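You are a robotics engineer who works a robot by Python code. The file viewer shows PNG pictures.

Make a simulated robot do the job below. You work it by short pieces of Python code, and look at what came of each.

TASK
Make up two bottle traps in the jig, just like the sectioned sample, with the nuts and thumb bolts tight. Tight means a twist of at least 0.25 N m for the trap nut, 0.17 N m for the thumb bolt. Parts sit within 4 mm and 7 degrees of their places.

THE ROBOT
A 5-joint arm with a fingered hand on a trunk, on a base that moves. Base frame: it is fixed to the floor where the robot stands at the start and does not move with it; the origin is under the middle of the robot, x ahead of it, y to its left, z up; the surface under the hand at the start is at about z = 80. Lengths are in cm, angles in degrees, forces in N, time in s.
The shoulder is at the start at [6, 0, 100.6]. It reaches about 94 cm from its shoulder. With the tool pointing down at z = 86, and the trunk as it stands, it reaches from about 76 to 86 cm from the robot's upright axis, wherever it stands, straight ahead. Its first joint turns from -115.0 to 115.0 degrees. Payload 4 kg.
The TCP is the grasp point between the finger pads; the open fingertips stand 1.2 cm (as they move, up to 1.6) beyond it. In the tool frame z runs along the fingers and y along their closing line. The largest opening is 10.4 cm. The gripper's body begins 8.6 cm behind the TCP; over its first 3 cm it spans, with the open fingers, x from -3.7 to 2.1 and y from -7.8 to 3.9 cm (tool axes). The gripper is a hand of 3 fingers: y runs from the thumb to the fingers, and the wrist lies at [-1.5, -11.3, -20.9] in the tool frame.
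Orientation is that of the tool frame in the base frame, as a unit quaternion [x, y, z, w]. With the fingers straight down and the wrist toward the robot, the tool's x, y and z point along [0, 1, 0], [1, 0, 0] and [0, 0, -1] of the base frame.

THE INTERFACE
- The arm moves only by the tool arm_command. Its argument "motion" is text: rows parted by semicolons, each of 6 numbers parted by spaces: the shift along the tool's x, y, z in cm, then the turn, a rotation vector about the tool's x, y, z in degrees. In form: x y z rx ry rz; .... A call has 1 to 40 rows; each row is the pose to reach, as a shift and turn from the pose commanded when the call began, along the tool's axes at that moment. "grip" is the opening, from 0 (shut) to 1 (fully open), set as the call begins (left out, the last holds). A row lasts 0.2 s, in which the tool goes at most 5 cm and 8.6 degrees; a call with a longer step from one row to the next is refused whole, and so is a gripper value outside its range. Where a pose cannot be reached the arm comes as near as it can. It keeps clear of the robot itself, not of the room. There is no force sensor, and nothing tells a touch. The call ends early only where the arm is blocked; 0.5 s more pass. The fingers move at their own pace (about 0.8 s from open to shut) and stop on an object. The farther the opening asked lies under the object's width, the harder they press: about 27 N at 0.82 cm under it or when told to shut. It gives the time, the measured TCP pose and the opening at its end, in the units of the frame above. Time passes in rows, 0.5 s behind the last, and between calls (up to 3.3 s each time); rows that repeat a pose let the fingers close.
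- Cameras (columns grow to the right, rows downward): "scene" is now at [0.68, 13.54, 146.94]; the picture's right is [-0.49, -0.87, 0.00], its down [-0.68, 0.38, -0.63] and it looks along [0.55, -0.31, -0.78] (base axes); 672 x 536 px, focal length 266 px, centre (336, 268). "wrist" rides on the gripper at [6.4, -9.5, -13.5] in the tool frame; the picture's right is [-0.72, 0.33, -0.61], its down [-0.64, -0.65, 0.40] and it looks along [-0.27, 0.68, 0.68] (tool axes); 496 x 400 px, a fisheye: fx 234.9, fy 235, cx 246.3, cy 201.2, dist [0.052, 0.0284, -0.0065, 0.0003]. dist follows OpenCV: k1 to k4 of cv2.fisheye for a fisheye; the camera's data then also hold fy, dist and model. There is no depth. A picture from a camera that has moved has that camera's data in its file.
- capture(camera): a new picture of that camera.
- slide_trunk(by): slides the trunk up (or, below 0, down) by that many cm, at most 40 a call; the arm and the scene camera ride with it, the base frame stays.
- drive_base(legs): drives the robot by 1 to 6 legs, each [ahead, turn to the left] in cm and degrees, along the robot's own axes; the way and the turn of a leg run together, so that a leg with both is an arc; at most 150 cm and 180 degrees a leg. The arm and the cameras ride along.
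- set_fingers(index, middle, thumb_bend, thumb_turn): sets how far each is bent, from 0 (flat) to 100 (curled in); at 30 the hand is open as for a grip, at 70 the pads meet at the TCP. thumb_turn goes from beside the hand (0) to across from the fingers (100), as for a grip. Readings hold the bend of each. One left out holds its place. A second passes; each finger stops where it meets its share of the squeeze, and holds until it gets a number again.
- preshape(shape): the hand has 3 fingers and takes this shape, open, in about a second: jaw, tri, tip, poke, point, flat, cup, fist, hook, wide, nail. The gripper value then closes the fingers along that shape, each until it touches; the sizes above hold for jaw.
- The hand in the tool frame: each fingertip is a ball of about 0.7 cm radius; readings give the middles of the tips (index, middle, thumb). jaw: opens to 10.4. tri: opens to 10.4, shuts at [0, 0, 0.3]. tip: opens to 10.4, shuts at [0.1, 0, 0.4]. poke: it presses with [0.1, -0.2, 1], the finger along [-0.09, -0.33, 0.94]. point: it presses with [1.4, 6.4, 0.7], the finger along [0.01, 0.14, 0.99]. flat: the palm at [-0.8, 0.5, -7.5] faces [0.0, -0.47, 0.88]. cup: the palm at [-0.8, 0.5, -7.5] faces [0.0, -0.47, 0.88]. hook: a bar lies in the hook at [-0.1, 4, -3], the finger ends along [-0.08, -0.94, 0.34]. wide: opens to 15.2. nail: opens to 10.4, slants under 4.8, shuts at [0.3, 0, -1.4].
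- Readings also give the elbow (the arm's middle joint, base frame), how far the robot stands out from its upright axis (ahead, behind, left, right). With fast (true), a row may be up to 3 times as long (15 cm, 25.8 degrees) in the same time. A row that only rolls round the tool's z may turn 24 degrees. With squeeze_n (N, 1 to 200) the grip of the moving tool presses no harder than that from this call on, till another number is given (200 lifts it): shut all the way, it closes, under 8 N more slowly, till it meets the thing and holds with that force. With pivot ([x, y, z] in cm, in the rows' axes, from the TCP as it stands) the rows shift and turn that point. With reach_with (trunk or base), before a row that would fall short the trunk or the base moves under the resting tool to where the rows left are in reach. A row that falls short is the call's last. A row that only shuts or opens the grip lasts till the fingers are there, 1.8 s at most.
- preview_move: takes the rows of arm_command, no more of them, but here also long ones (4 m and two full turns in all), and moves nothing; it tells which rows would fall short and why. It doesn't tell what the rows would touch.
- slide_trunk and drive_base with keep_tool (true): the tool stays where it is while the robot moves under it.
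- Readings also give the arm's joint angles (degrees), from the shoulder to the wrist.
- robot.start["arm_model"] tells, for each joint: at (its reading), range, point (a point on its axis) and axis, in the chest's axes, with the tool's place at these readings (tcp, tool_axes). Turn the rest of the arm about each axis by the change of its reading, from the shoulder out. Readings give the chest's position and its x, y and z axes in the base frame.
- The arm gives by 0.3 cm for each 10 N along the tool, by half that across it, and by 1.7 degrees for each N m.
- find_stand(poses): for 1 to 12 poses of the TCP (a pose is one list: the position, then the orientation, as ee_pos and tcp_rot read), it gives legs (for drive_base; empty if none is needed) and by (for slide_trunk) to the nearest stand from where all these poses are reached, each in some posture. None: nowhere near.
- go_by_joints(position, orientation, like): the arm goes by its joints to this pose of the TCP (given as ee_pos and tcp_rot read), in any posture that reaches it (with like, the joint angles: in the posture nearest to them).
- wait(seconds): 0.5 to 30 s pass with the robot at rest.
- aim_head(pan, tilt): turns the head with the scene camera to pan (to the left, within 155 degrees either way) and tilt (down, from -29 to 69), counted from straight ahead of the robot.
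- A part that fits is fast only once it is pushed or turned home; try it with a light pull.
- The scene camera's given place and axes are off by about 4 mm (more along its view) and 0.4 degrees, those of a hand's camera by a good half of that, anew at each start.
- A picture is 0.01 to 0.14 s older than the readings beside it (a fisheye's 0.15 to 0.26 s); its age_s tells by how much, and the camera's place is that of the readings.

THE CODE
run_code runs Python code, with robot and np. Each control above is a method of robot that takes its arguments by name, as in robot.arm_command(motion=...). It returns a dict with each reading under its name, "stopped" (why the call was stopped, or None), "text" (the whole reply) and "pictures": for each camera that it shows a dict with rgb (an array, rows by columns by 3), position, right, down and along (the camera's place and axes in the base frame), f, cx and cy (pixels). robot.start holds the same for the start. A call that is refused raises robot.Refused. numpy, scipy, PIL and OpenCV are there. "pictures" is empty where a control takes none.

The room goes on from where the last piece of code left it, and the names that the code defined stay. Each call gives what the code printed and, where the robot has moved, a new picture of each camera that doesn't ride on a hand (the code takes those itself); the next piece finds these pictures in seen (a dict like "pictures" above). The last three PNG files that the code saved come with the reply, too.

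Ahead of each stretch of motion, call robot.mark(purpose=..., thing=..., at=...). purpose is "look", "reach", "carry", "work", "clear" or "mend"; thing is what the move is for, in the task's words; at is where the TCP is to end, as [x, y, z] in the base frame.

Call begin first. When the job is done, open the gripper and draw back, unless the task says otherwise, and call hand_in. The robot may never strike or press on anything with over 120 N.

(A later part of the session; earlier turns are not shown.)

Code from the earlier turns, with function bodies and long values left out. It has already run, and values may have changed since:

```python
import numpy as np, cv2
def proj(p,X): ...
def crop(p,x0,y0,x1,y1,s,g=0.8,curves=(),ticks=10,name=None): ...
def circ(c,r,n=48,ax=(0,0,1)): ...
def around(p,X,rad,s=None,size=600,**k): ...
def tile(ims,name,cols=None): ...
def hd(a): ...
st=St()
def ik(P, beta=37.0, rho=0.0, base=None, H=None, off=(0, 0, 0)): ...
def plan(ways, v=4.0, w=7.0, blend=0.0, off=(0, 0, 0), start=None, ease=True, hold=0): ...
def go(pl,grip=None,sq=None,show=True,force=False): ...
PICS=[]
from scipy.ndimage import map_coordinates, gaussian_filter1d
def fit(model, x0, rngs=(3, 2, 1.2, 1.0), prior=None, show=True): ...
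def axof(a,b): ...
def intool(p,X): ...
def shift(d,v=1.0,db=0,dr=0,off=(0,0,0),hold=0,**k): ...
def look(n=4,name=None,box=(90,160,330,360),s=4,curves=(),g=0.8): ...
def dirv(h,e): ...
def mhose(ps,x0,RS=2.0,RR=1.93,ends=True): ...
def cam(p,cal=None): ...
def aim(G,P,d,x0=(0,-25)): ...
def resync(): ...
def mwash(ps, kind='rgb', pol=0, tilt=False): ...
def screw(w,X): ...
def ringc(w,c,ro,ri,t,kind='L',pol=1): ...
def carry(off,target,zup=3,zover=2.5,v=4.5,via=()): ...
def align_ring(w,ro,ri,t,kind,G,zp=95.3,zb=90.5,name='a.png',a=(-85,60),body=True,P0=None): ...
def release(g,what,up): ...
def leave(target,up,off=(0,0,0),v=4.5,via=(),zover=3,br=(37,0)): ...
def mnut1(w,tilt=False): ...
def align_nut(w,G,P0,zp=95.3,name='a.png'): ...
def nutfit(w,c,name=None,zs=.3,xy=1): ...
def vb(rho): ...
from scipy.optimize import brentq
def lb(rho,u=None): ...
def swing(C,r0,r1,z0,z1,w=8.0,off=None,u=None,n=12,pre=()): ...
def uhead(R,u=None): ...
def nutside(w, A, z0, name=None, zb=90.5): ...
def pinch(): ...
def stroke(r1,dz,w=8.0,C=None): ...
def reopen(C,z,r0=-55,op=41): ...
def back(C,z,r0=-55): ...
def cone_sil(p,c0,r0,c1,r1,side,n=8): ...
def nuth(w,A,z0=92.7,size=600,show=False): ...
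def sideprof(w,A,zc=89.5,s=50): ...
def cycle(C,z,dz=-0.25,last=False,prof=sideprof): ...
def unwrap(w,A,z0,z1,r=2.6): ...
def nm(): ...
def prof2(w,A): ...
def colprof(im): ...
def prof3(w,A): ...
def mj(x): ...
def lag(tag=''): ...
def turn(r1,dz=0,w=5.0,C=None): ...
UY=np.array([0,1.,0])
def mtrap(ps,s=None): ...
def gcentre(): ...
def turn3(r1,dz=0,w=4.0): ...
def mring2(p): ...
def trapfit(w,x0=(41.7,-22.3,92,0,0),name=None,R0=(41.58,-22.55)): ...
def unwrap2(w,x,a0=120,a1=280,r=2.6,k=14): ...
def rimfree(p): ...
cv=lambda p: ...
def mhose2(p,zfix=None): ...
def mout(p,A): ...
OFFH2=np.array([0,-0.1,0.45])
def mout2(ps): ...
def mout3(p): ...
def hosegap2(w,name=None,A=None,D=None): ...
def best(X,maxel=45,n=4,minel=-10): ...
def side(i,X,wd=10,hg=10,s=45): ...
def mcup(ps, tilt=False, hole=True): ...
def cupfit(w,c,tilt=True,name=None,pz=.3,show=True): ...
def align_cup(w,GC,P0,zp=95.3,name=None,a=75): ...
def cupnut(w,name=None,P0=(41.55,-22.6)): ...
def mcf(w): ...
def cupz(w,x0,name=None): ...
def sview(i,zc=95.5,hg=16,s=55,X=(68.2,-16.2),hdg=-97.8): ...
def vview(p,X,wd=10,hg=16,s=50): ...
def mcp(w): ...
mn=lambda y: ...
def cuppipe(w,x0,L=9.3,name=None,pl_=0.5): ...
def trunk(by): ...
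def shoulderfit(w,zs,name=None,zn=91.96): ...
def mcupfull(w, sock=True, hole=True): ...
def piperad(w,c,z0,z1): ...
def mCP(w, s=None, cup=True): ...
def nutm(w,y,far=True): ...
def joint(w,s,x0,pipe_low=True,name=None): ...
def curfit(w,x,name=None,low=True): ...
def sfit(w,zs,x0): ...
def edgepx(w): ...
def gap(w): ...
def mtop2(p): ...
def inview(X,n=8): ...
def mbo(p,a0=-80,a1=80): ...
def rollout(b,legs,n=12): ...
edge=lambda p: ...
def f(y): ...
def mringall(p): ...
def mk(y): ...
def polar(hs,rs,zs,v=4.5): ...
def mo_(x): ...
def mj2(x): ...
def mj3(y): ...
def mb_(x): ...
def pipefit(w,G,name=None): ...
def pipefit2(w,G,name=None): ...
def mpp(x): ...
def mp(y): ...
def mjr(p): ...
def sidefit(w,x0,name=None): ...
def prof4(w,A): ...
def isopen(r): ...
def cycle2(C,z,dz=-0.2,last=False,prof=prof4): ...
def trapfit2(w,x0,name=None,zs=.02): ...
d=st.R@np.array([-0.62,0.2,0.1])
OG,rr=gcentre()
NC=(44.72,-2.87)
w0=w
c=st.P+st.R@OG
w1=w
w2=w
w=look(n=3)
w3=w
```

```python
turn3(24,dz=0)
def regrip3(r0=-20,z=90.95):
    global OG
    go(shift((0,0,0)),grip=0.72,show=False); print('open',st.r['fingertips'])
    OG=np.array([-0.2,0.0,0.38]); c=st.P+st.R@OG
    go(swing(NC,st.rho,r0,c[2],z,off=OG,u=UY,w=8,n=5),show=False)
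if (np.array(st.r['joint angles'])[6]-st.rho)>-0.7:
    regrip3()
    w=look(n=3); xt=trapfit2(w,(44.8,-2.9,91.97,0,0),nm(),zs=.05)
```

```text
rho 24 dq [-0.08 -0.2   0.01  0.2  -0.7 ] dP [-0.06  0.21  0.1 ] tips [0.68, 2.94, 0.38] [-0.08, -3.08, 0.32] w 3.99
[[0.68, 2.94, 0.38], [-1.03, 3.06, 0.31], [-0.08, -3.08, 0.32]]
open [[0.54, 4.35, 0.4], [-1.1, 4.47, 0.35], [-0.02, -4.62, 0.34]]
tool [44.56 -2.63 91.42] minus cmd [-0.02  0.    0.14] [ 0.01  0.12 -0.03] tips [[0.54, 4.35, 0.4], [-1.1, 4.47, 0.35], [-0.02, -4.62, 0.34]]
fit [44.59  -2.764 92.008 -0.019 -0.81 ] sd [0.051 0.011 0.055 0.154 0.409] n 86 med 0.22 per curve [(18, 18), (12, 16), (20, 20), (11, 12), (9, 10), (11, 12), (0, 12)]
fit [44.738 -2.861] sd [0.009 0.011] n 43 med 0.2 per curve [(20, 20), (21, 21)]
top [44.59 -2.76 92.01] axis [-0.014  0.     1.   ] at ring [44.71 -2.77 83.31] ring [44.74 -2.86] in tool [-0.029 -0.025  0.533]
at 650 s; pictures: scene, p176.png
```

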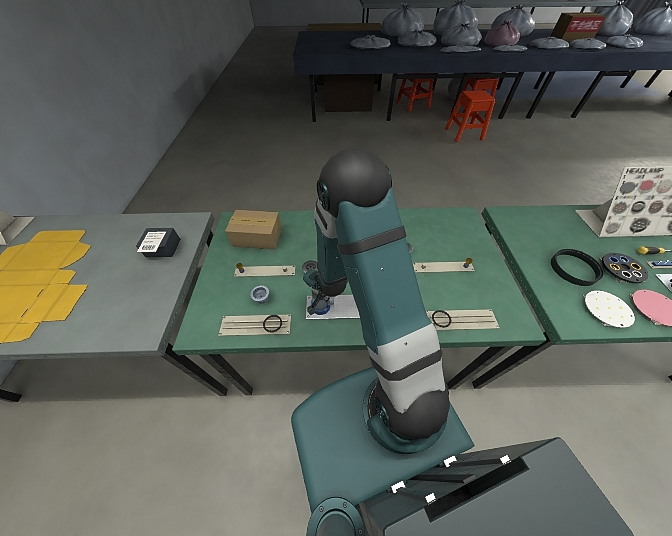

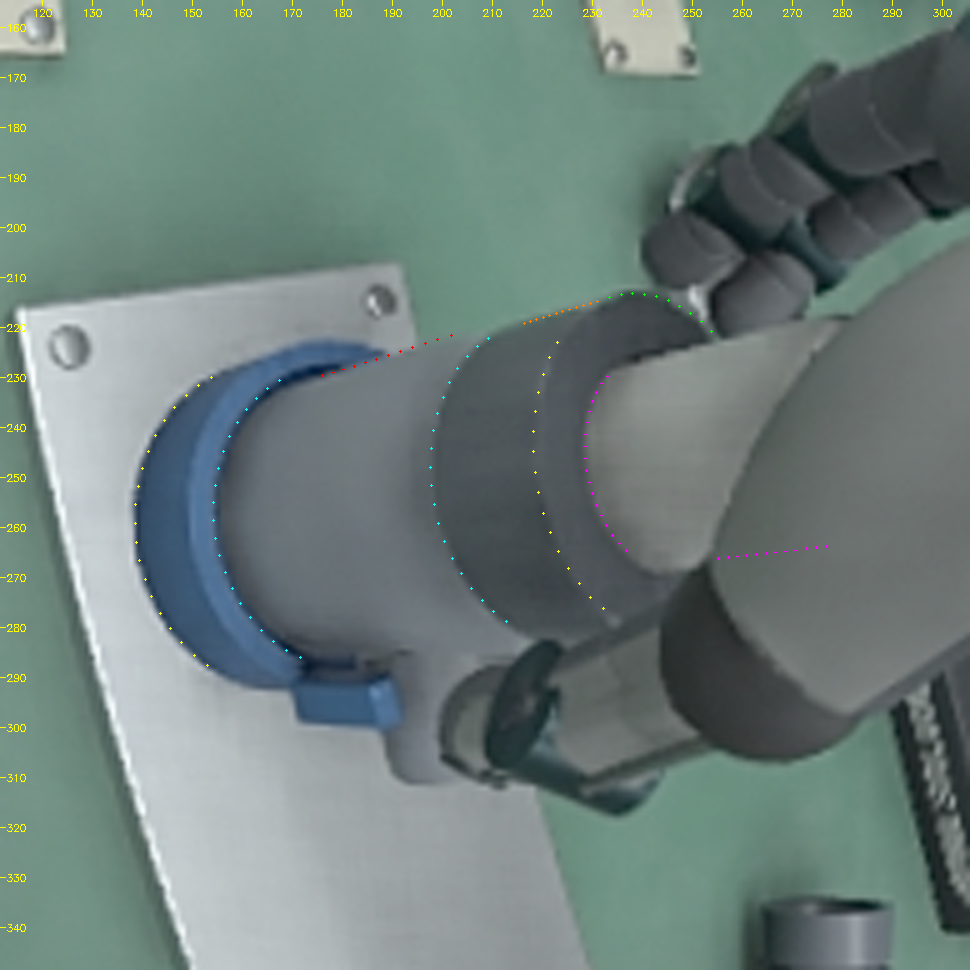

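```python
go(shift((0,0,0)),grip=0.0,sq=35,show=False); lag('shut'); print(st.r['fingertips'])
OG,rr=gcentre(); print(OG,rr,st.P+st.R@OG)
ws=[look(n=2)]
for r1,dz in ((-10,-0.2),(-2,-0.05),(6,0),(13,0)):
    turn3(r1,dz=dz); ws.append(look(n=2))
    if (np.array(st.r['joint angles'])[6]-st.rho)<-1.15: break
tile([crop(p,150,190,290,330,4,g=0.6) for p in ws],nm(),cols=3)
```

```text
shut dq [ 0.01 -0.16 -0.03  0.32  0.2 ] dP [-0.1   0.01  0.23] tips [0.6, 2.97, 0.37] [0.03, -3.15, 0.25] w 4.63
[[0.6, 2.97, 0.37], [-1.15, 2.89, 0.41], [0.03, -3.15, 0.25]]
[-0.139 -0.048  0.343] 3.1068657503337413 [44.645 -2.836 90.973]
tool [44.56 -2.63 91.41] minus cmd [-0.03  0.01  0.14] [ 0.05  0.15 -0.16] tips [[0.6, 2.97, 0.37], [-1.15, 2.89, 0.41], [0.03, -3.15, 0.25]]
rho -10 dq [-0.17 -0.32  0.03  0.3  -0.3 ] dP [-0.01  0.12  0.13] tips [0.71, 2.8, 0.4] [-0.4, -3.14, 0.29] w 4.07
[[0.71, 2.8, 0.4], [-1.15, 2.89, 0.41], [-0.4, -3.14, 0.29]]
tool [44.67 -2.55 91.3 ] minus cmd [-0.03  0.14  0.2 ] [-0.21  0.01  0.45] tips [[0.71, 2.8, 0.4], [-1.15, 2.89, 0.41], [-0.4, -3.14, 0.29]]
rho -2 dq [-0.28 -0.43 -0.08  0.43 -0.6 ] dP [0.01 0.18 0.16] tips [0.71, 2.8, 0.4] [-0.27, -3.17, 0.31] w 4.03
[[0.71, 2.8, 0.4], [-1.1, 2.97, 0.36], [-0.27, -3.17, 0.31]]
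tool [44.76 -2.5  91.31] minus cmd [0.03 0.21 0.25] [-0.34 -0.1   0.8 ] tips [[0.71, 2.8, 0.4], [-1.1, 2.97, 0.36], [-0.27, -3.17, 0.31]]
rho 6 dq [-0.46 -0.2  -0.22  0.37 -0.7 ] dP [-0.1   0.41  0.13] tips [0.68, 2.8, 0.42] [-0.13, -3.22, 0.29] w 4.01
[[0.68, 2.8, 0.42], [-1.22, 2.88, 0.37], [-0.13, -3.22, 0.29]]
tool [44.72 -2.33 91.2 ] minus cmd [-0.04  0.42  0.12] [-0.38 -0.07  1.03] tips [[0.68, 2.8, 0.42], [-1.22, 2.88, 0.37], [-0.13, -3.22, 0.29]]
rho 13 dq [-0.51 -0.31 -0.22  0.65 -0.9 ] dP [-0.07  0.46  0.13] tips [0.74, 2.8, 0.41] [-0.11, -3.09, 0.26] w 3.97
[[0.74, 2.8, 0.41], [-1.22, 2.88, 0.37], [-0.11, -3.09, 0.26]]
tool [44.76 -2.39 91.25] minus cmd [-0.01  0.39  0.16] [-0.56 -0.09  1.28] tips [[0.74, 2.8, 0.41], [-1.22, 2.88, 0.37], [-0.11, -3.09, 0.26]]
at 657 s; pictures: scene, p177.png
```

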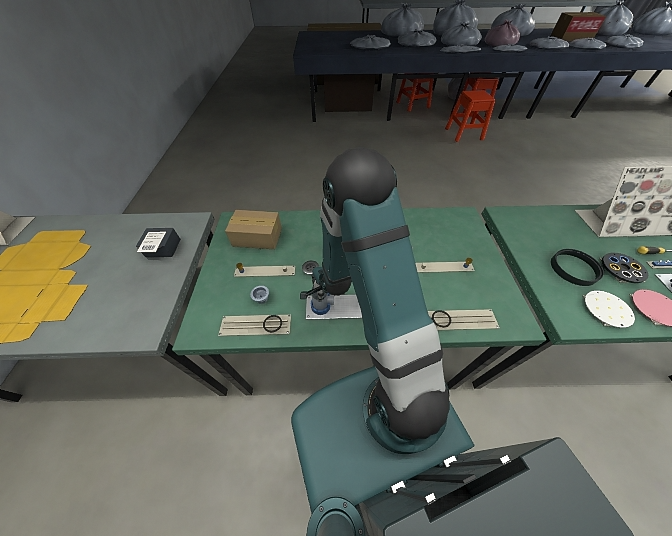

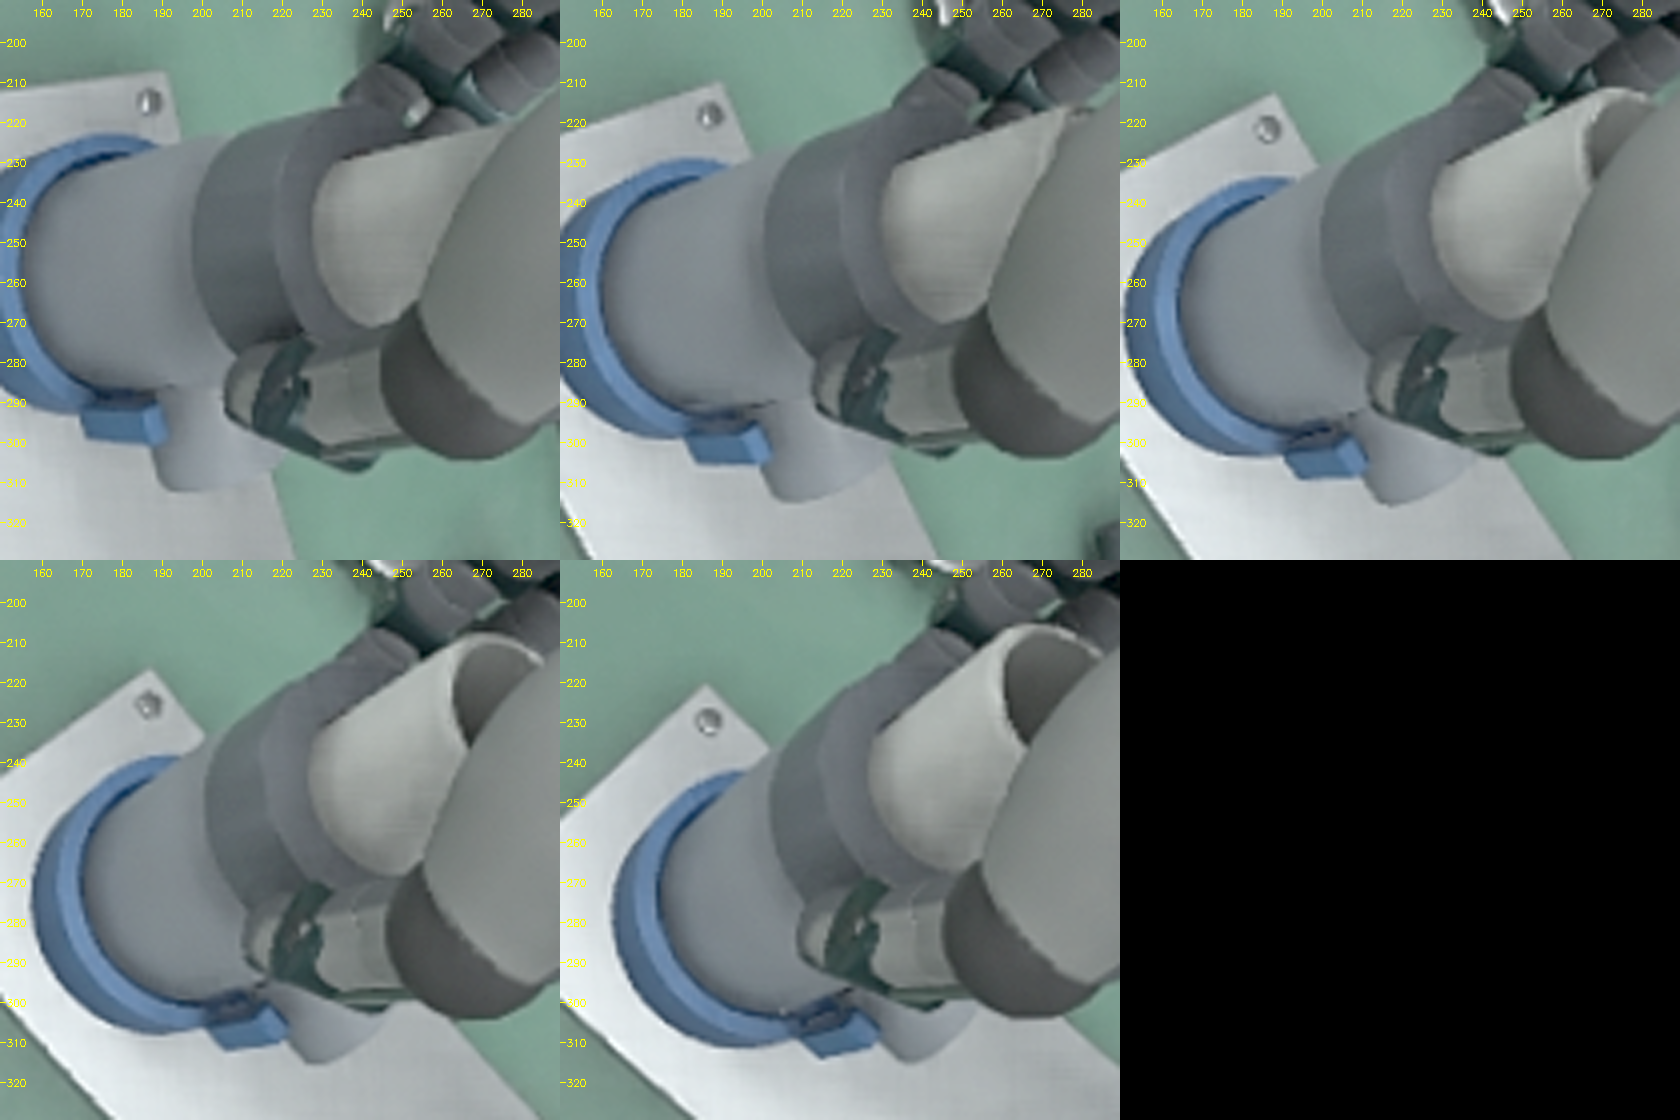

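```python
xt=trapfit2(ws[-1],(44.8,-2.8,91.95,0,0),None,zs=.03)
turn3(20,dz=0); w=look(n=2)
xt=trapfit2(w,(44.8,-2.8,91.95,0,0),nm(),zs=.03)
```

```text
fit [44.766 -2.727 91.948  0.435  0.986] sd [0.027 0.011 0.033 0.166 0.569] n 72 med 0.23 per curve [(16, 18), (9, 16), (11, 20), (12, 12), (8, 10), (11, 12), (0, 12)]
fit [44.625 -2.749] sd [0.009 0.012] n 42 med 0.19 per curve [(19, 20), (21, 21)]
top [44.77 -2.73 91.95] axis [ 0.017 -0.008  1.   ] at ring [44.62 -2.66 83.25] ring [44.63 -2.75] in tool [-0.379 -0.026  0.352]
rho 20 dq [-0.63 -0.32 -0.28  0.63 -0.9 ] dP [-0.    0.48  0.2 ] tips [0.49, 2.89, 0.4] [-0.11, -3.09, 0.26] w 3.97
[[0.49, 2.89, 0.4], [-1.19, 3.05, 0.41], [-0.11, -3.09, 0.26]]
tool [44.8  -2.35 91.28] minus cmd [0.03 0.46 0.19] [-0.55 -0.06  1.41] tips [[0.49, 2.89, 0.4], [-1.19, 3.05, 0.41], [-0.11, -3.09, 0.26]]
fit [44.879 -2.724 91.952  0.799  1.008] sd [0.025 0.012 0.032 0.181 0.554] n 69 med 0.22 per curve [(14, 18), (8, 16), (10, 20), (12, 12), (9, 10), (11, 12), (0, 12)]
fit [44.639 -2.68 ] sd [0.011 0.013] n 42 med 0.2 per curve [(19, 20), (21, 21)]
top [44.88 -2.72 91.95] axis [ 0.018 -0.014  1.   ] at ring [44.73 -2.6  83.25] ring [44.64 -2.68] in tool [-0.431  0.076  0.347]
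at 658 s; pictures: scene, p178.png
```

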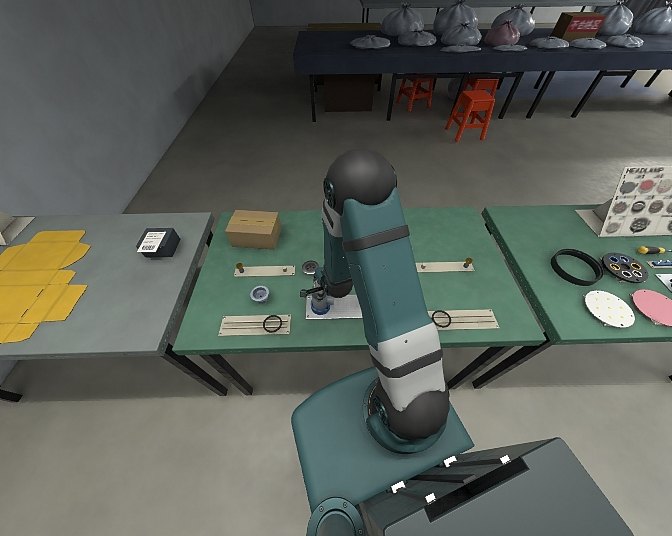

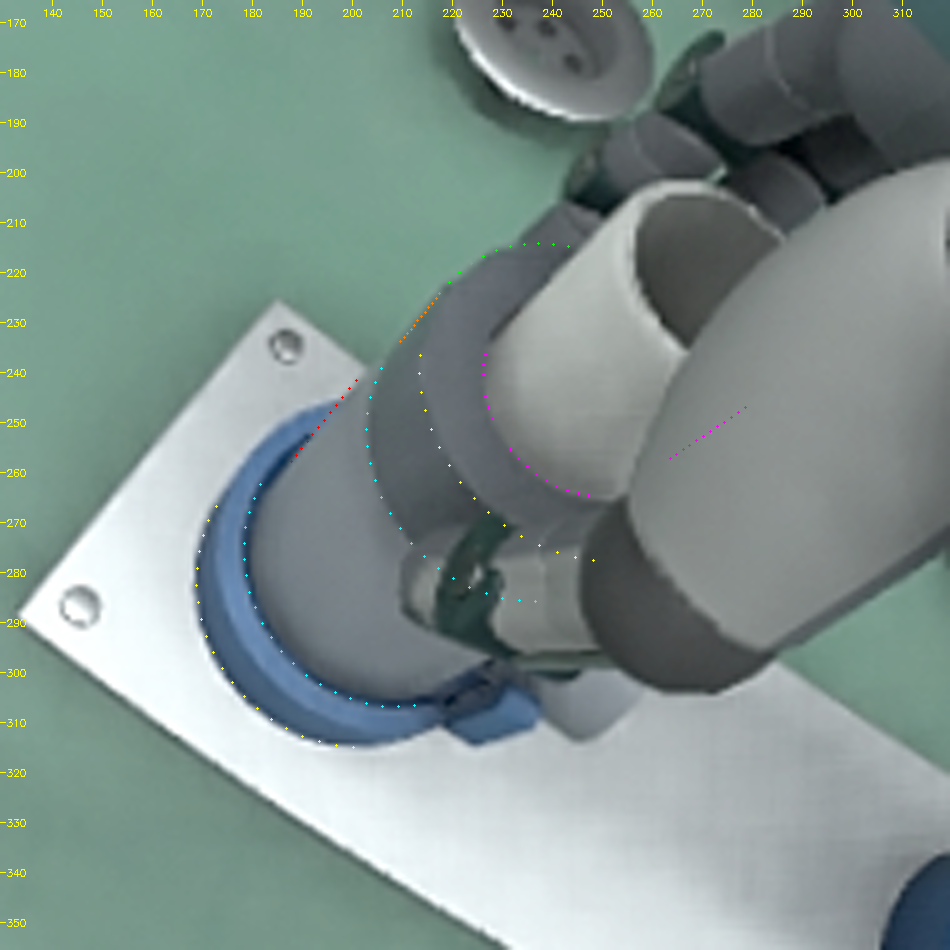

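```python
seq=ws+[w]
ims=[]
for p in seq:
    x=trapfit2(p,(44.75,-2.8,91.95,0,0),None,zs=.03)
    v=axof(x[3],x[4])[:,2]; c=x[:3]
    A=np.radians(np.arange(60,260,0.25)); Hh=np.arange(-0.9,2.6,0.02)
    e1=np.cross([0,1,0],v); e1/=np.linalg.norm(e1); e2=np.cross(v,e1)
    rad=np.where(Hh<0,2.603+Hh,2.603); hh=np.where(Hh<0,0,Hh)
    X=c+rad[:,None,None]*(np.cos(A)[None,:,None]*e1+np.sin(A)[None,:,None]*e2)-hh[:,None,None]*v
    uv=proj(p,X.reshape(-1,3)).reshape(len(Hh),len(A),2)
    L=map_coordinates(p['rgb'].astype(float).mean(2),[uv[...,1],uv[...,0]],order=3)
    Lh=L-gaussian_filter1d(L,40,axis=1)
    im=np.clip(128+Lh*22,0,255).astype(np.uint8); im=np.dstack([im]*3).copy()
    for a in range(60,260,20): cv2.putText(im,str(a),(int((a-60)*4),12),0,.4,(255,255,0),1)
    ims.append(im)
tile(ims,nm(),cols=1)
```

```text
fit [44.527 -2.874 91.914  0.46  -0.95 ] sd [0.05  0.01  0.052 0.134 0.368] n 78 med 0.2 per curve [(16, 18), (8, 16), (16, 20), (12, 12), (10, 10), (11, 12), (0, 12)]
fit [44.675 -2.848] sd [0.01  0.012] n 43 med 0.19 per curve [(20, 20), (21, 21)]
top [44.53 -2.87 91.91] axis [-0.017 -0.008  1.   ] at ring [44.67 -2.8  83.22] ring [44.68 -2.85] in tool [-0.071 -0.128  0.63 ]
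fit [44.774 -2.889 91.945  0.854  0.965] sd [0.021 0.008 0.027 0.134 0.305] n 75 med 0.19 per curve [(16, 18), (9, 16), (16, 20), (12, 12), (6, 10), (11, 12), (0, 12)]
fit [44.659 -2.839] sd [0.004 0.006] n 43 med 0.1 per curve [(20, 20), (21, 21)]
top [44.77 -2.89 91.95] axis [ 0.017 -0.015  1.   ] at ring [44.63 -2.76 83.25] ring [44.66 -2.84] in tool [-0.279 -0.044  0.488]
fit [44.765 -2.769 91.947  0.247  0.765] sd [0.023 0.009 0.028 0.14  0.433] n 75 med 0.2 per curve [(16, 18), (9, 16), (14, 20), (12, 12), (8, 10), (11, 12), (0, 12)]
fit [44.71  -2.798] sd [0.01  0.012] n 43 med 0.2 per curve [(20, 20), (21, 21)]
top [44.77 -2.77 91.95] axis [ 0.013 -0.004  1.   ] at ring [44.65 -2.73 83.25] ring [44.71 -2.8 ] in tool [-0.236 -0.077  0.473]
fit [44.656 -2.589 91.967 -0.178 -0.473] sd [0.025 0.009 0.035 0.137 0.385] n 73 med 0.18 per curve [(15, 18), (9, 16), (12, 20), (12, 12), (9, 10), (11, 12), (0, 12)]
fit [44.63  -2.671] sd [0.006 0.007] n 42 med 0.12 per curve [(19, 20), (21, 21)]
top [44.66 -2.59 91.97] axis [-0.008  0.003  1.   ] at ring [44.73 -2.62 83.27] ring [44.63 -2.67] in tool [-0.272 -0.089  0.316]
fit [44.757 -2.728 91.952  0.408  0.685] sd [0.024 0.01  0.03  0.15  0.476] n 71 med 0.21 per curve [(16, 18), (8, 16), (11, 20), (12, 12), (8, 10), (11, 12), (0, 12)]
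fit [44.625 -2.749] sd [0.009 0.012] n 42 med 0.19 per curve [(19, 20), (21, 21)]
top [44.76 -2.73 91.95] axis [ 0.012 -0.007  1.   ] at ring [44.65 -2.67 83.25] ring [44.63 -2.75] in tool [-0.38  -0.029  0.347]
fit [44.879 -2.725 91.952  0.807  1.032] sd [0.03  0.014 0.039 0.221 0.705] n 69 med 0.27 per curve [(14, 18), (8, 16), (10, 20), (12, 12), (9, 10), (11, 12), (0, 12)]
fit [44.639 -2.68 ] sd [0.011 0.013] n 42 med 0.2 per curve [(19, 20), (21, 21)]
top [44.88 -2.72 91.95] axis [ 0.018 -0.014  1.   ] at ring [44.72 -2.6  83.25] ring [44.64 -2.68] in tool [-0.432  0.075  0.347]
at 658 s; pictures: p179.png
```

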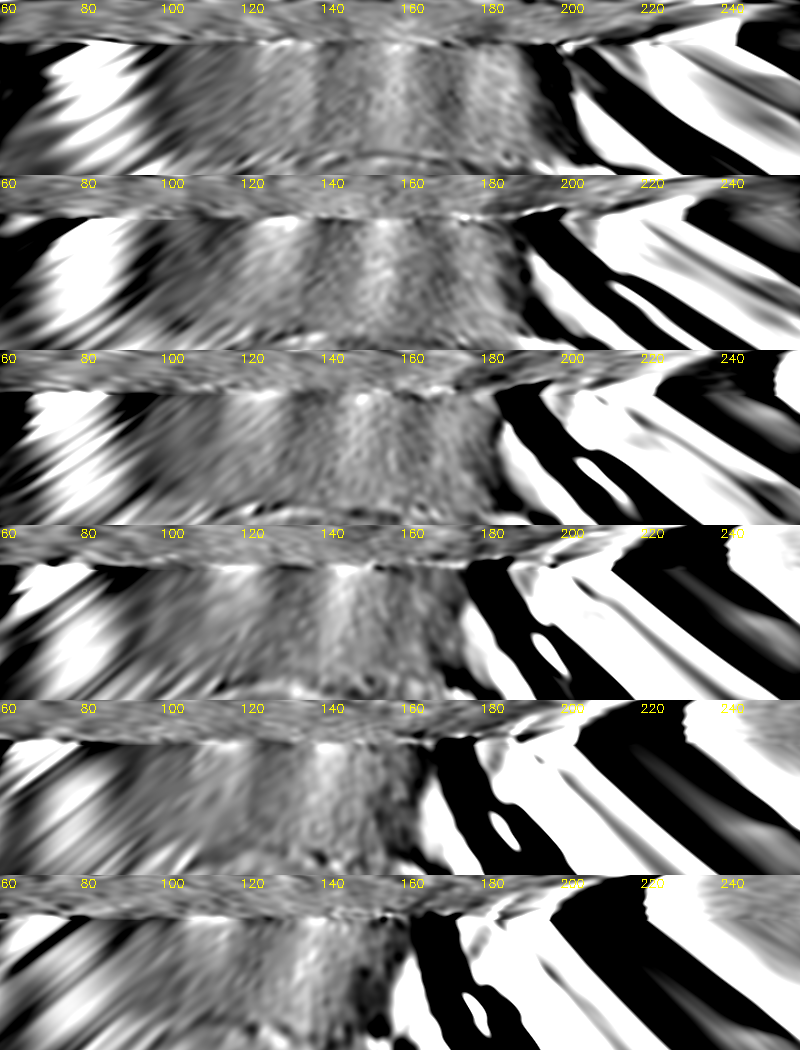

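```python
robot.mark(purpose='clear',thing='trap nut',at=[44.8,-2.8,99])
turn3(15.5,dz=0.1)
go(shift((0,0,0)),grip=0.72,show=False)
w=look(n=3); xt=trapfit2(w,(44.7,-2.8,91.95,0,0),None,zs=.03)
hp=[p for p in (ws[0],ws[1])]
m=mhose(hp,[55.55,-20.8,82.04,-121.6,0],RS=2.038); xh=fit(m,[55.55,-20.8,82.04,-121.6,0],prior=[1,1,.02,10,1],rngs=(6,4,2,1.2,1))
tile([around(p,[53.5,-24,82],7,size=600,curves=[k[1][0] for k in m(xh) if k[0] is p]) for p in hp],nm())
```

```text
rho 16 dq [-0.4  -0.18 -0.25  0.46 -0.6 ] dP [ 0.13  0.22 -0.  ] tips [0.42, 2.98, 0.37] [0.18, -3.06, 0.3] w 4.01
[[0.42, 2.98, 0.37], [-1.19, 2.9, 0.45], [0.18, -3.06, 0.3]]
tool [44.7  -2.82 91.15] minus cmd [-0.07 -0.03 -0.03] [-0.15  0.25  0.09] tips [[0.58, 4.52, 0.46], [-1.08, 4.53, 0.31], [0.03, -4.61, 0.24]]
fit [44.514 -2.773 91.938 -0.174  0.284] sd [0.021 0.01  0.035 0.146 0.376] n 78 med 0.22 per curve [(15, 18), (12, 16), (13, 20), (12, 12), (10, 10), (11, 12), (0, 12)]
fit [44.626 -2.853] sd [0.01  0.012] n 38 med 0.18 per curve [(19, 20), (17, 21)]
top [44.51 -2.77 91.94] axis [0.005 0.003 1.   ] at ring [44.47 -2.8  83.24] ring [44.63 -2.85] in tool [-0.01  -0.193  0.32 ]
fit [  55.612  -20.806   82.036 -122.29    -0.171] sd [0.041 0.035 0.026 0.422 0.302] n 146 med 0.26 per curve [(8, 8), (6, 6), (4, 4), (8, 8), (6, 6), (4, 4), (23, 23), (12, 20), (8, 8), (6, 6), (4, 4), (8, 8), (5, 6), (4, 4), (23, 23), (12, 20)]
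at 660 s; pictures: scene, p180.png
```

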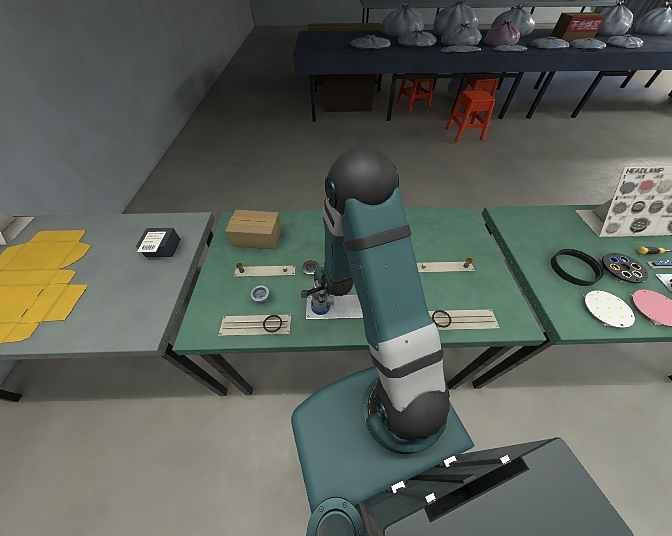

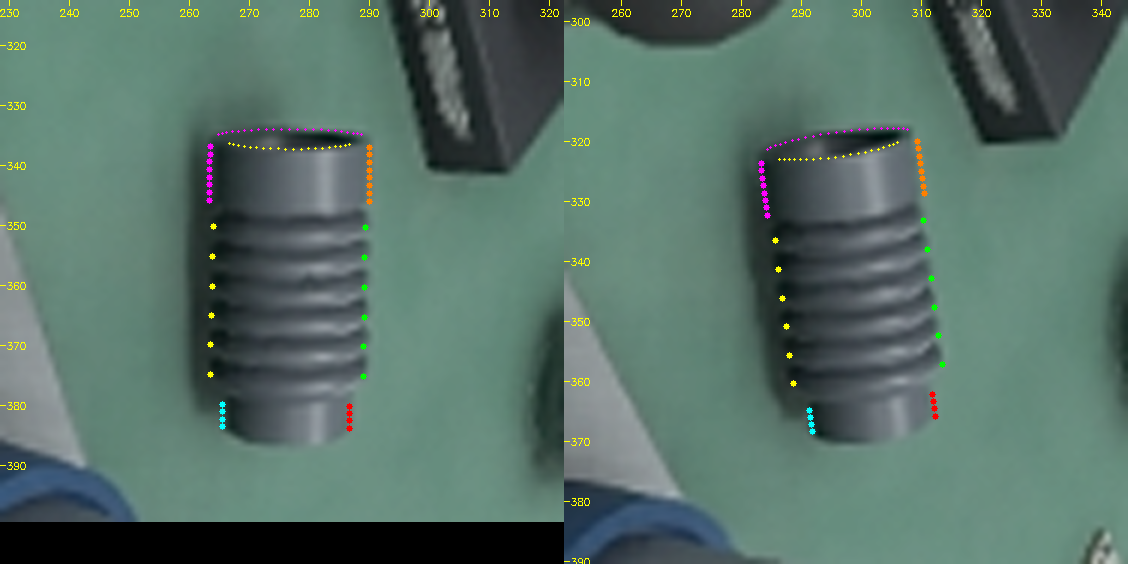

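```python
cands=[]
for i,P in enumerate(PICS):
    if P['rgb'].shape[1]==672 and 'cmd' in P:
        p=cam(P); Pt,Rt=P['cmd']; wr=Pt+Rt@np.array([-1.5,-11.3,-20.9]); ax=Rt@np.array([0,.6,.8])
        d=Pt-p['position']; D=np.linalg.norm(d); ang=np.degrees(np.arccos(abs(d@ax)/D))
        h=np.degrees(np.arctan2(ax[1],ax[0])); off=(np.degrees(np.arctan2(d[1],d[0]))-h+180)%360-180
        cands.append((i,round(D),round(ang),round(off)))
print(cands)
def handview(i):
    P=PICS[i]; p=cam(P); Pt,Rt=P['cmd']; wr=Pt+Rt@np.array([-1.5,-11.3,-20.9]); ax=Rt@np.array([0,.6,.8])
    cs=[np.array([wr+ax*s for s in np.arange(-6,24,2)])]+[circ(wr+ax*s,4,ax=ax) for s in (0,5,10)]
    return around(p,wr+ax*9,17,size=800,curves=cs)
tile([handview(183),handview(0)] if 'cmd' in PICS[0] and PICS[0]['rgb'].shape[1]==672 else [handview(183),handview(187)],nm())
```

```text
[(1, 87, 15, -10), (4, 85, 18, -10), (8, 73, 66, 156), (12, 84, 10, -15), (15, 86, 29, -18), (17, 85, 29, -18), (21, 97, 13, -10), (24, 73, 10, -17), (30, 87, 5, -9), (39, 93, 4, -7), (45, 103, 8, -4), (54, 91, 20, -15), (106, 92, 9, -13), (113, 92, 9, -13), (120, 92, 7, -10), (123, 94, 7, -10), (130, 112, 16, -4), (145, 75, 10, -16), (153, 74, 10, -16), (162, 67, 11, -16), (164, 67, 12, -17), (183, 76, 11, -14), (184, 81, 13, -11), (185, 81, 13, -11), (187, 90, 12, 14), (189, 93, 11, 14), (206, 90, 17, 2), (207, 88, 17, -5), (244, 92, 11, -17)]
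at 660 s; pictures: p181.png
```

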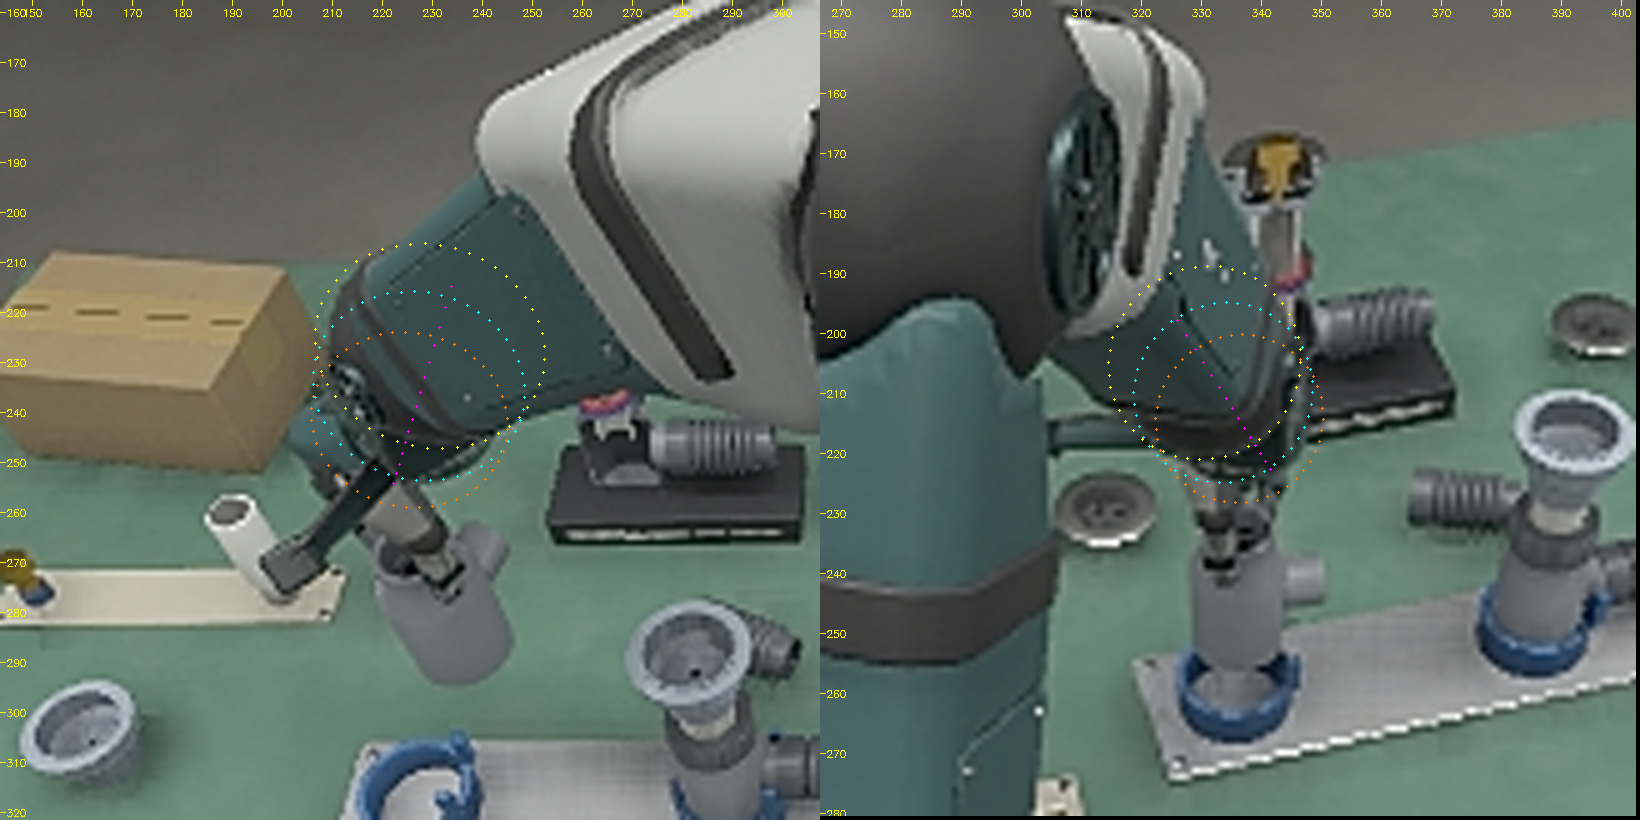

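```python
def handpts(g=0.5):
    wr=np.array([-1.5,-11.3,-20.9]); ax=np.array([0,.6,.8]); pts=[]
    for s in np.arange(-4,14.1,1):
        r=4.1 if s<=7 else 3.3
        pts.append(circ(wr+ax*s,r,n=36,ax=ax))
    y=0.75+5.1*g
    B=lambda a,b,n=5: np.array(np.meshgrid(*[np.linspace(a[i],b[i],n) for i in range(3)])).reshape(3,-1).T
    pts.append(B((-3.7,-7.8,-11.6),(2.1,3.9,-8.6)))
    pts.append(B((4.6,-11.5,-15.5),(8.2,-8,-12)))
    pts.append(B((-1.3,-y-2.0,-8.6),(1.3,-y+.7,-2.5))); pts.append(B((-.8,-y-.8,-2.5),(.8,-y+.7,1)))
    pts.append(B((-2.8,y-.7,-8.6),(2.4,y+3,-2.5))); pts.append(B((-1.9,y-.7,-2.5),(1.4,y+1.2,1.1)))
    return np.vstack(pts)
def cyl_d(X,c,r,z0,z1):
    dr=np.hypot(X[:,0]-c[0],X[:,1]-c[1])-r; dz=np.maximum(z0-X[:,2],X[:,2]-z1)
    return np.where((dr<0)&(dz<0),np.maximum(dr,dz),np.hypot(np.maximum(dr,0),np.maximum(dz,0)))
T2=np.array([41.7,-22.55]); T1=np.array([44.55,-2.82])
def clear2(k,g=0.5,ztop=98.5):
    X=handpts(g)@k['R'].T+k['P']
    return min(cyl_d(X,T2,3.39,98.1,ztop).min(),cyl_d(X,T2,2.87,96,98.5).min(),cyl_d(X,T2,2.8,80,92).min(),cyl_d(X,T2,2.05,92,96).min())
def clear1(k,g=0.5):
    X=handpts(g)@k['R'].T+k['P']
    return min(cyl_d(X,T1,2.8,80,92).min(),cyl_d(X,T1,1.56,92,95.4).min())
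HM=np.array([55.6,-20.8,82.04]); HD=hd(-122.0); DO1=hd(-101); OUT1=np.r_[T1,85.4]
for L in (3.9,3.0):
  for b in (37,28,24,20,16):
    gp=HM+HD*L
    rho=brentq(lambda r:ik(gp,b,r,off=OFFH2)['R'][:,1]@HD,-10,70)
    k=ik(gp,b,rho,off=OFFH2); G_=dict(c=k['R'].T@(HM-k['P']),d=k['R'].T@HD)
    tips=np.array([[.6,3.3,.4],[-1.1,3.3,.4],[0,-3.3,.3]])@k['R'].T+k['P']
    out=[]
    for LL in (5.6,3.3):
        P=OUT1+DO1*LL; (b2,r2),cost=aim(G_,P,DO1,x0=(b,rho-5)); k2=ik(P,b2,r2,off=G_['c']); out.append((round(b2,1),round(r2,1),round(cost,4),k2['q'][2].round(),round(clear2(k2,.35),1),round(clear1(k2,.35),1)))
    print(L,b,round(rho,1),k['ok'],k['q'].round(),'clear',round(clear2(k),1),'tips z',tips[:,2].round(2),out)
```

```text
3.9 37 22.1 True [ 25.  57. 113. -27.  22.] clear -1.2 tips z [82.1  81.72 82.3 ] [(np.float64(93.0), np.float64(7.4), np.float64(0.0), np.float64(127.0), np.float64(3.9), np.float64(5.0)), (np.float64(54.2), np.float64(15.6), np.float64(0.0), np.float64(140.0), np.float64(3.2), np.float64(2.8))]
3.9 28 21.8 True [ 25.  56. 107. -11.  22.] clear -0.3 tips z [81.57 81.27 82.77] [(np.float64(54.2), np.float64(12.1), np.float64(0.0), np.float64(141.0), np.float64(1.5), np.float64(4.9)), (np.float64(39.5), np.float64(16.2), np.float64(0.0), np.float64(136.0), np.float64(3.8), np.float64(2.9))]
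3.9 24 21.4 True [ 25.  57. 104.  -5.  21.] clear 0.3 tips z [81.34 81.08 82.98] [(np.float64(44.9), np.float64(12.5), np.float64(0.0), np.float64(139.0), np.float64(2.0), np.float64(4.9)), (np.float64(33.4), np.float64(16.1), np.float64(0.0), np.float64(134.0), np.float64(3.6), np.float64(2.9))]
3.9 20 21.1 True [ 25.  57. 101.   2.  21.] clear 1.5 tips z [81.1  80.9  83.18] [(np.float64(36.5), np.float64(12.5), np.float64(0.0), np.float64(136.0), np.float64(2.2), np.float64(5.0)), (np.float64(27.6), np.float64(15.9), np.float64(0.0), np.float64(131.0), np.float64(3.5), np.float64(3.0))]
3.9 16 20.6 True [25. 58. 97.  9. 21.] clear 2.7 tips z [80.88 80.71 83.37] [(np.float64(28.7), np.float64(12.4), np.float64(0.0), np.float64(132.0), np.float64(1.7), np.float64(5.0)), (np.float64(21.9), np.float64(15.6), np.float64(0.0), np.float64(127.0), np.float64(3.4), np.float64(3.0))]
3.0 37 23.2 True [ 24.  57. 112. -26.  23.] clear -1.2 tips z [82.1  81.7  82.31] [(np.float64(74.8), np.float64(11.4), np.float64(0.0), np.float64(137.0), np.float64(3.4), np.float64(4.2)), (np.float64(51.7), np.float64(17.1), np.float64(0.0), np.float64(139.0), np.float64(4.0), np.float64(2.0))]
3.0 28 22.8 True [ 24.  56. 107. -11.  23.] clear -0.4 tips z [81.57 81.26 82.78] [(np.float64(50.1), np.float64(13.7), np.float64(0.0), np.float64(140.0), np.float64(2.3), np.float64(4.1)), (np.float64(37.9), np.float64(17.6), np.float64(0.0), np.float64(135.0), np.float64(4.5), np.float64(2.1))]
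3.0 24 22.5 True [ 24.  57. 104.  -4.  23.] clear 0.3 tips z [81.33 81.07 82.98] [(np.float64(41.8), np.float64(13.9), np.float64(0.0), np.float64(138.0), np.float64(2.7), np.float64(4.1)), (np.float64(32.2), np.float64(17.5), np.float64(0.0), np.float64(133.0), np.float64(4.3), np.float64(2.2))]
3.0 20 22.1 True [ 24.  57. 100.   2.  22.] clear 1.6 tips z [81.1  80.88 83.18] [(np.float64(34.1), np.float64(13.9), np.float64(0.0), np.float64(135.0), np.float64(2.7), np.float64(4.2)), (np.float64(26.6), np.float64(17.2), np.float64(0.0), np.float64(130.0), np.float64(4.2), np.float64(2.2))]
3.0 16 21.6 True [24. 58. 97.  9. 22.] clear 2.9 tips z [80.88 80.7  83.37] [(np.float64(26.9), np.float64(13.7), np.float64(0.0), np.float64(131.0), np.float64(2.3), np.float64(4.2)), (np.float64(21.2), np.float64(16.9), np.float64(0.0), np.float64(126.0), np.float64(4.2), np.float64(2.3))]
at 660 s; pictures: none, as the robot has not moved
```

```python
gp=HM+HD*3.7+[0,0,0.12]; bP=19
rP=brentq(lambda r:ik(gp,bP,r,off=OFFH2)['R'][:,1]@HD,-10,70); print(rP)
c=st.P+st.R@OFFH2
pl=plan([(c[0],c[1],97.8,st.beta-2,st.rho,2.5),(52,-10,99.5,26,19,4),(gp[0]+1.0,gp[1]+0.5,95,bP,rP,4),(gp[0]+0.3,gp[1],88,bP,rP,3),(gp[0],gp[1],85.3,bP,rP,1.5)],off=OFFH2,blend=2)
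print(len(pl),[(round(clear2(k,.6),1),round(clear1(k,.72),1)) for k in pl])
robot.mark(purpose='reach',thing='hose',at=list(gp.round(1)))
go(pl[:4],show=False) if False else None
go(pl)
w=look(n=3,name=nm(),box=(60,100,400,400),s=2.5)
m=mhose2(w); xh=fit(m,[*HM,-122,0,1.8],prior=[1,1,.01,10,.3,.03],rngs=(6,4,2,1.2,1))
around(w,[53.5,-24,82],7,size=800,curves=[k[1][0] for k in m(xh)],name=nm())
```

```text
21.170318294817307
15 [(np.float64(10.3), np.float64(0.7)), (np.float64(10.9), np.float64(1.0)), (np.float64(12.0), np.float64(2.0)), (np.float64(12.7), np.float64(2.5)), (np.float64(11.9), np.float64(3.4)), (np.float64(11.0), np.float64(5.5)), (np.float64(8.8), np.float64(7.9)), (np.float64(6.4), np.float64(10.6)), (np.float64(5.0), np.float64(13.5)), (np.float64(4.7), np.float64(15.8)), (np.float64(4.9), np.float64(15.7)), (np.float64(3.4), np.float64(15.8)), (np.float64(3.2), np.float64(14.8)), (np.float64(3.5), np.float64(14.2)), (np.float64(3.2), np.float64(14.0))]
t 663.6 stopped None ee [53.75, -24.09, 85.65] err [-0.06  0.02 -0.04] rot err [ 0.   0.1 -0. ] w 7.47 bend [41.0, 41.0, 42.0, 99.0] q [ 24.4  52.7 102.1   6.3  21.3] H 121.71
tool [ 53.78 -24.08  85.69] minus cmd [-0.03  0.03  0.  ] [ 0.08  0.12 -0.09] tips [[0.58, 4.52, 0.46], [-1.08, 4.53, 0.31], [0.0, -4.48, 0.27]]
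fit [  55.717  -20.752   82.038 -121.922   -0.197    1.609] sd [0.012 0.013 0.009 0.256 0.378 0.01 ] n 69 med 0.18 per curve [(8, 8), (8, 8), (3, 4), (4, 4), (20, 23), (20, 20)]
at 664 s; pictures: scene, p182.png, p183.png
```

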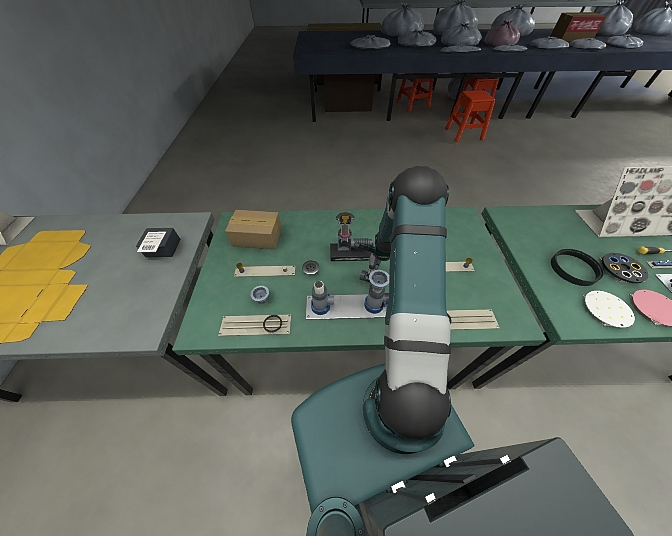

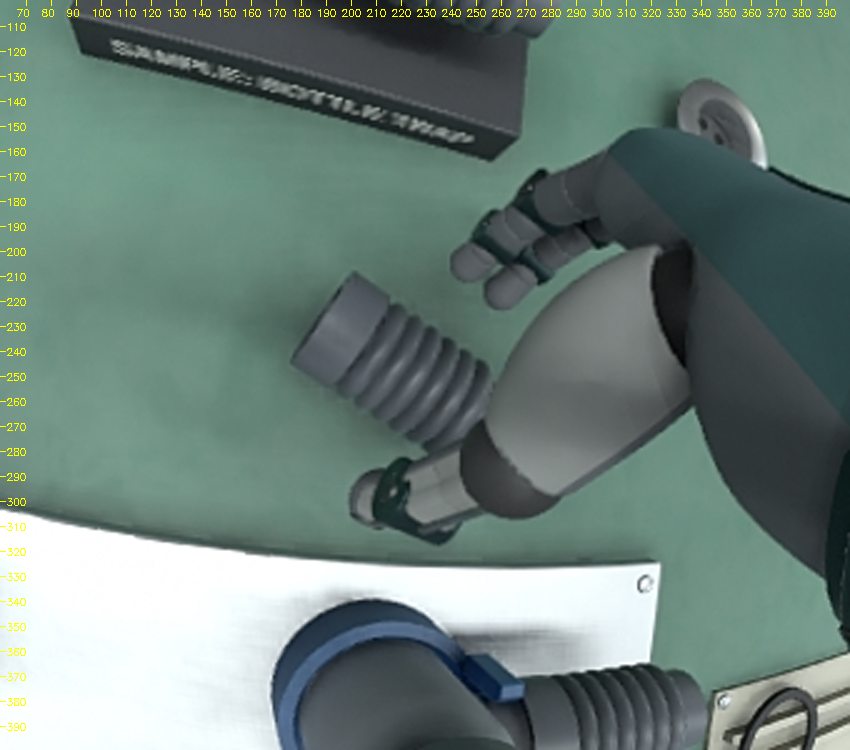

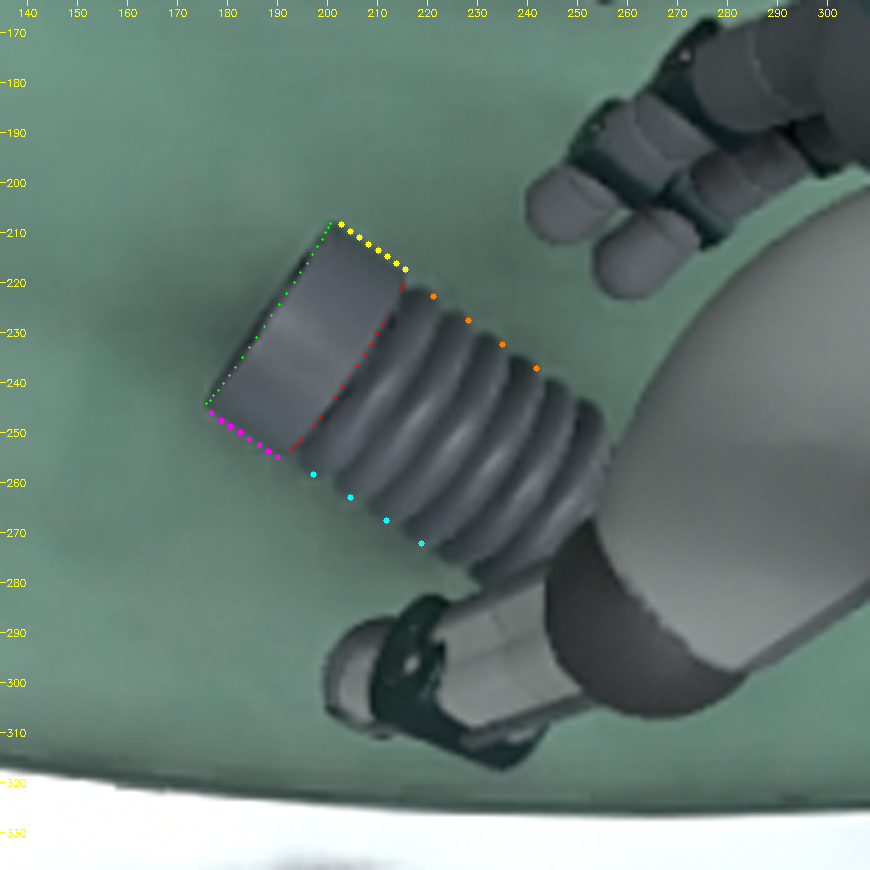

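```python
HM=np.array([55.7,-20.76,82.04]); HD=hd(-121.9); gp=HM+HD*3.75+[0,0,0.14]
rP=brentq(lambda r:ik(gp,bP,r,off=OFFH2)['R'][:,1]@HD,-10,70)
pl=plan([(gp[0],gp[1],84.3,bP,rP,0.8),(*gp,bP,rP,1.0)],off=OFFH2); print([round(clear2(k,.5),1) for k in pl])
go(pl,grip=0.48); lag()
w=look(n=2); print(np.array(st.r['fingertips'])@st.R.T+st.r['ee_pos'])
xh=fit(mhose2(w),[*HM,-122,0,1.61],prior=[1,1,.01,10,.3,.03],rngs=(6,4,2,1.2,1)); print(intool(w,xh[:3]+dirv(xh[3],0)*3.75))
crop(w,120,150,400,400,3,name=nm())
```

```text
[np.float64(3.1), np.float64(2.8), np.float64(2.5), np.float64(2.2), np.float64(2.0), np.float64(2.0)]
t 665.3 stopped None ee [53.72, -24.11, 82.73] err [-0.17  0.01  0.16] rot err [ 0.1  0.1 -0.1] w 4.87 bend [51.0, 51.0, 51.0, 100.0] q [ 24.4  57.2 100.    3.9  21.3] H 121.71
 dq [ 0.02 -0.    0.05  0.06  0.22] dP [-0.17  0.01  0.16] tips [0.61, 3.17, 0.45] [0.04, -3.31, 0.23] w 4.87
tool [ 53.79 -24.12  82.63] minus cmd [-0.1  -0.    0.06] [ 0.16  0.05 -0.21] tips [[0.61, 3.17, 0.45], [-1.17, 3.22, 0.43], [0.04, -3.31, 0.23]]
[[ 56.51  -25.068  81.345]
 [ 55.56  -26.56   81.139]
 [ 51.038 -22.36   83.599]]
fit [  55.78   -20.78    82.037 -121.801   -2.52     1.627] sd [0.011 0.017 0.008 0.256 0.588 0.008] n 64 med 0.16 per curve [(8, 8), (8, 8), (1, 4), (2, 4), (22, 23), (17, 20)]
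[0.064 0.125 0.592]
at 665 s; pictures: scene, p184.png
```

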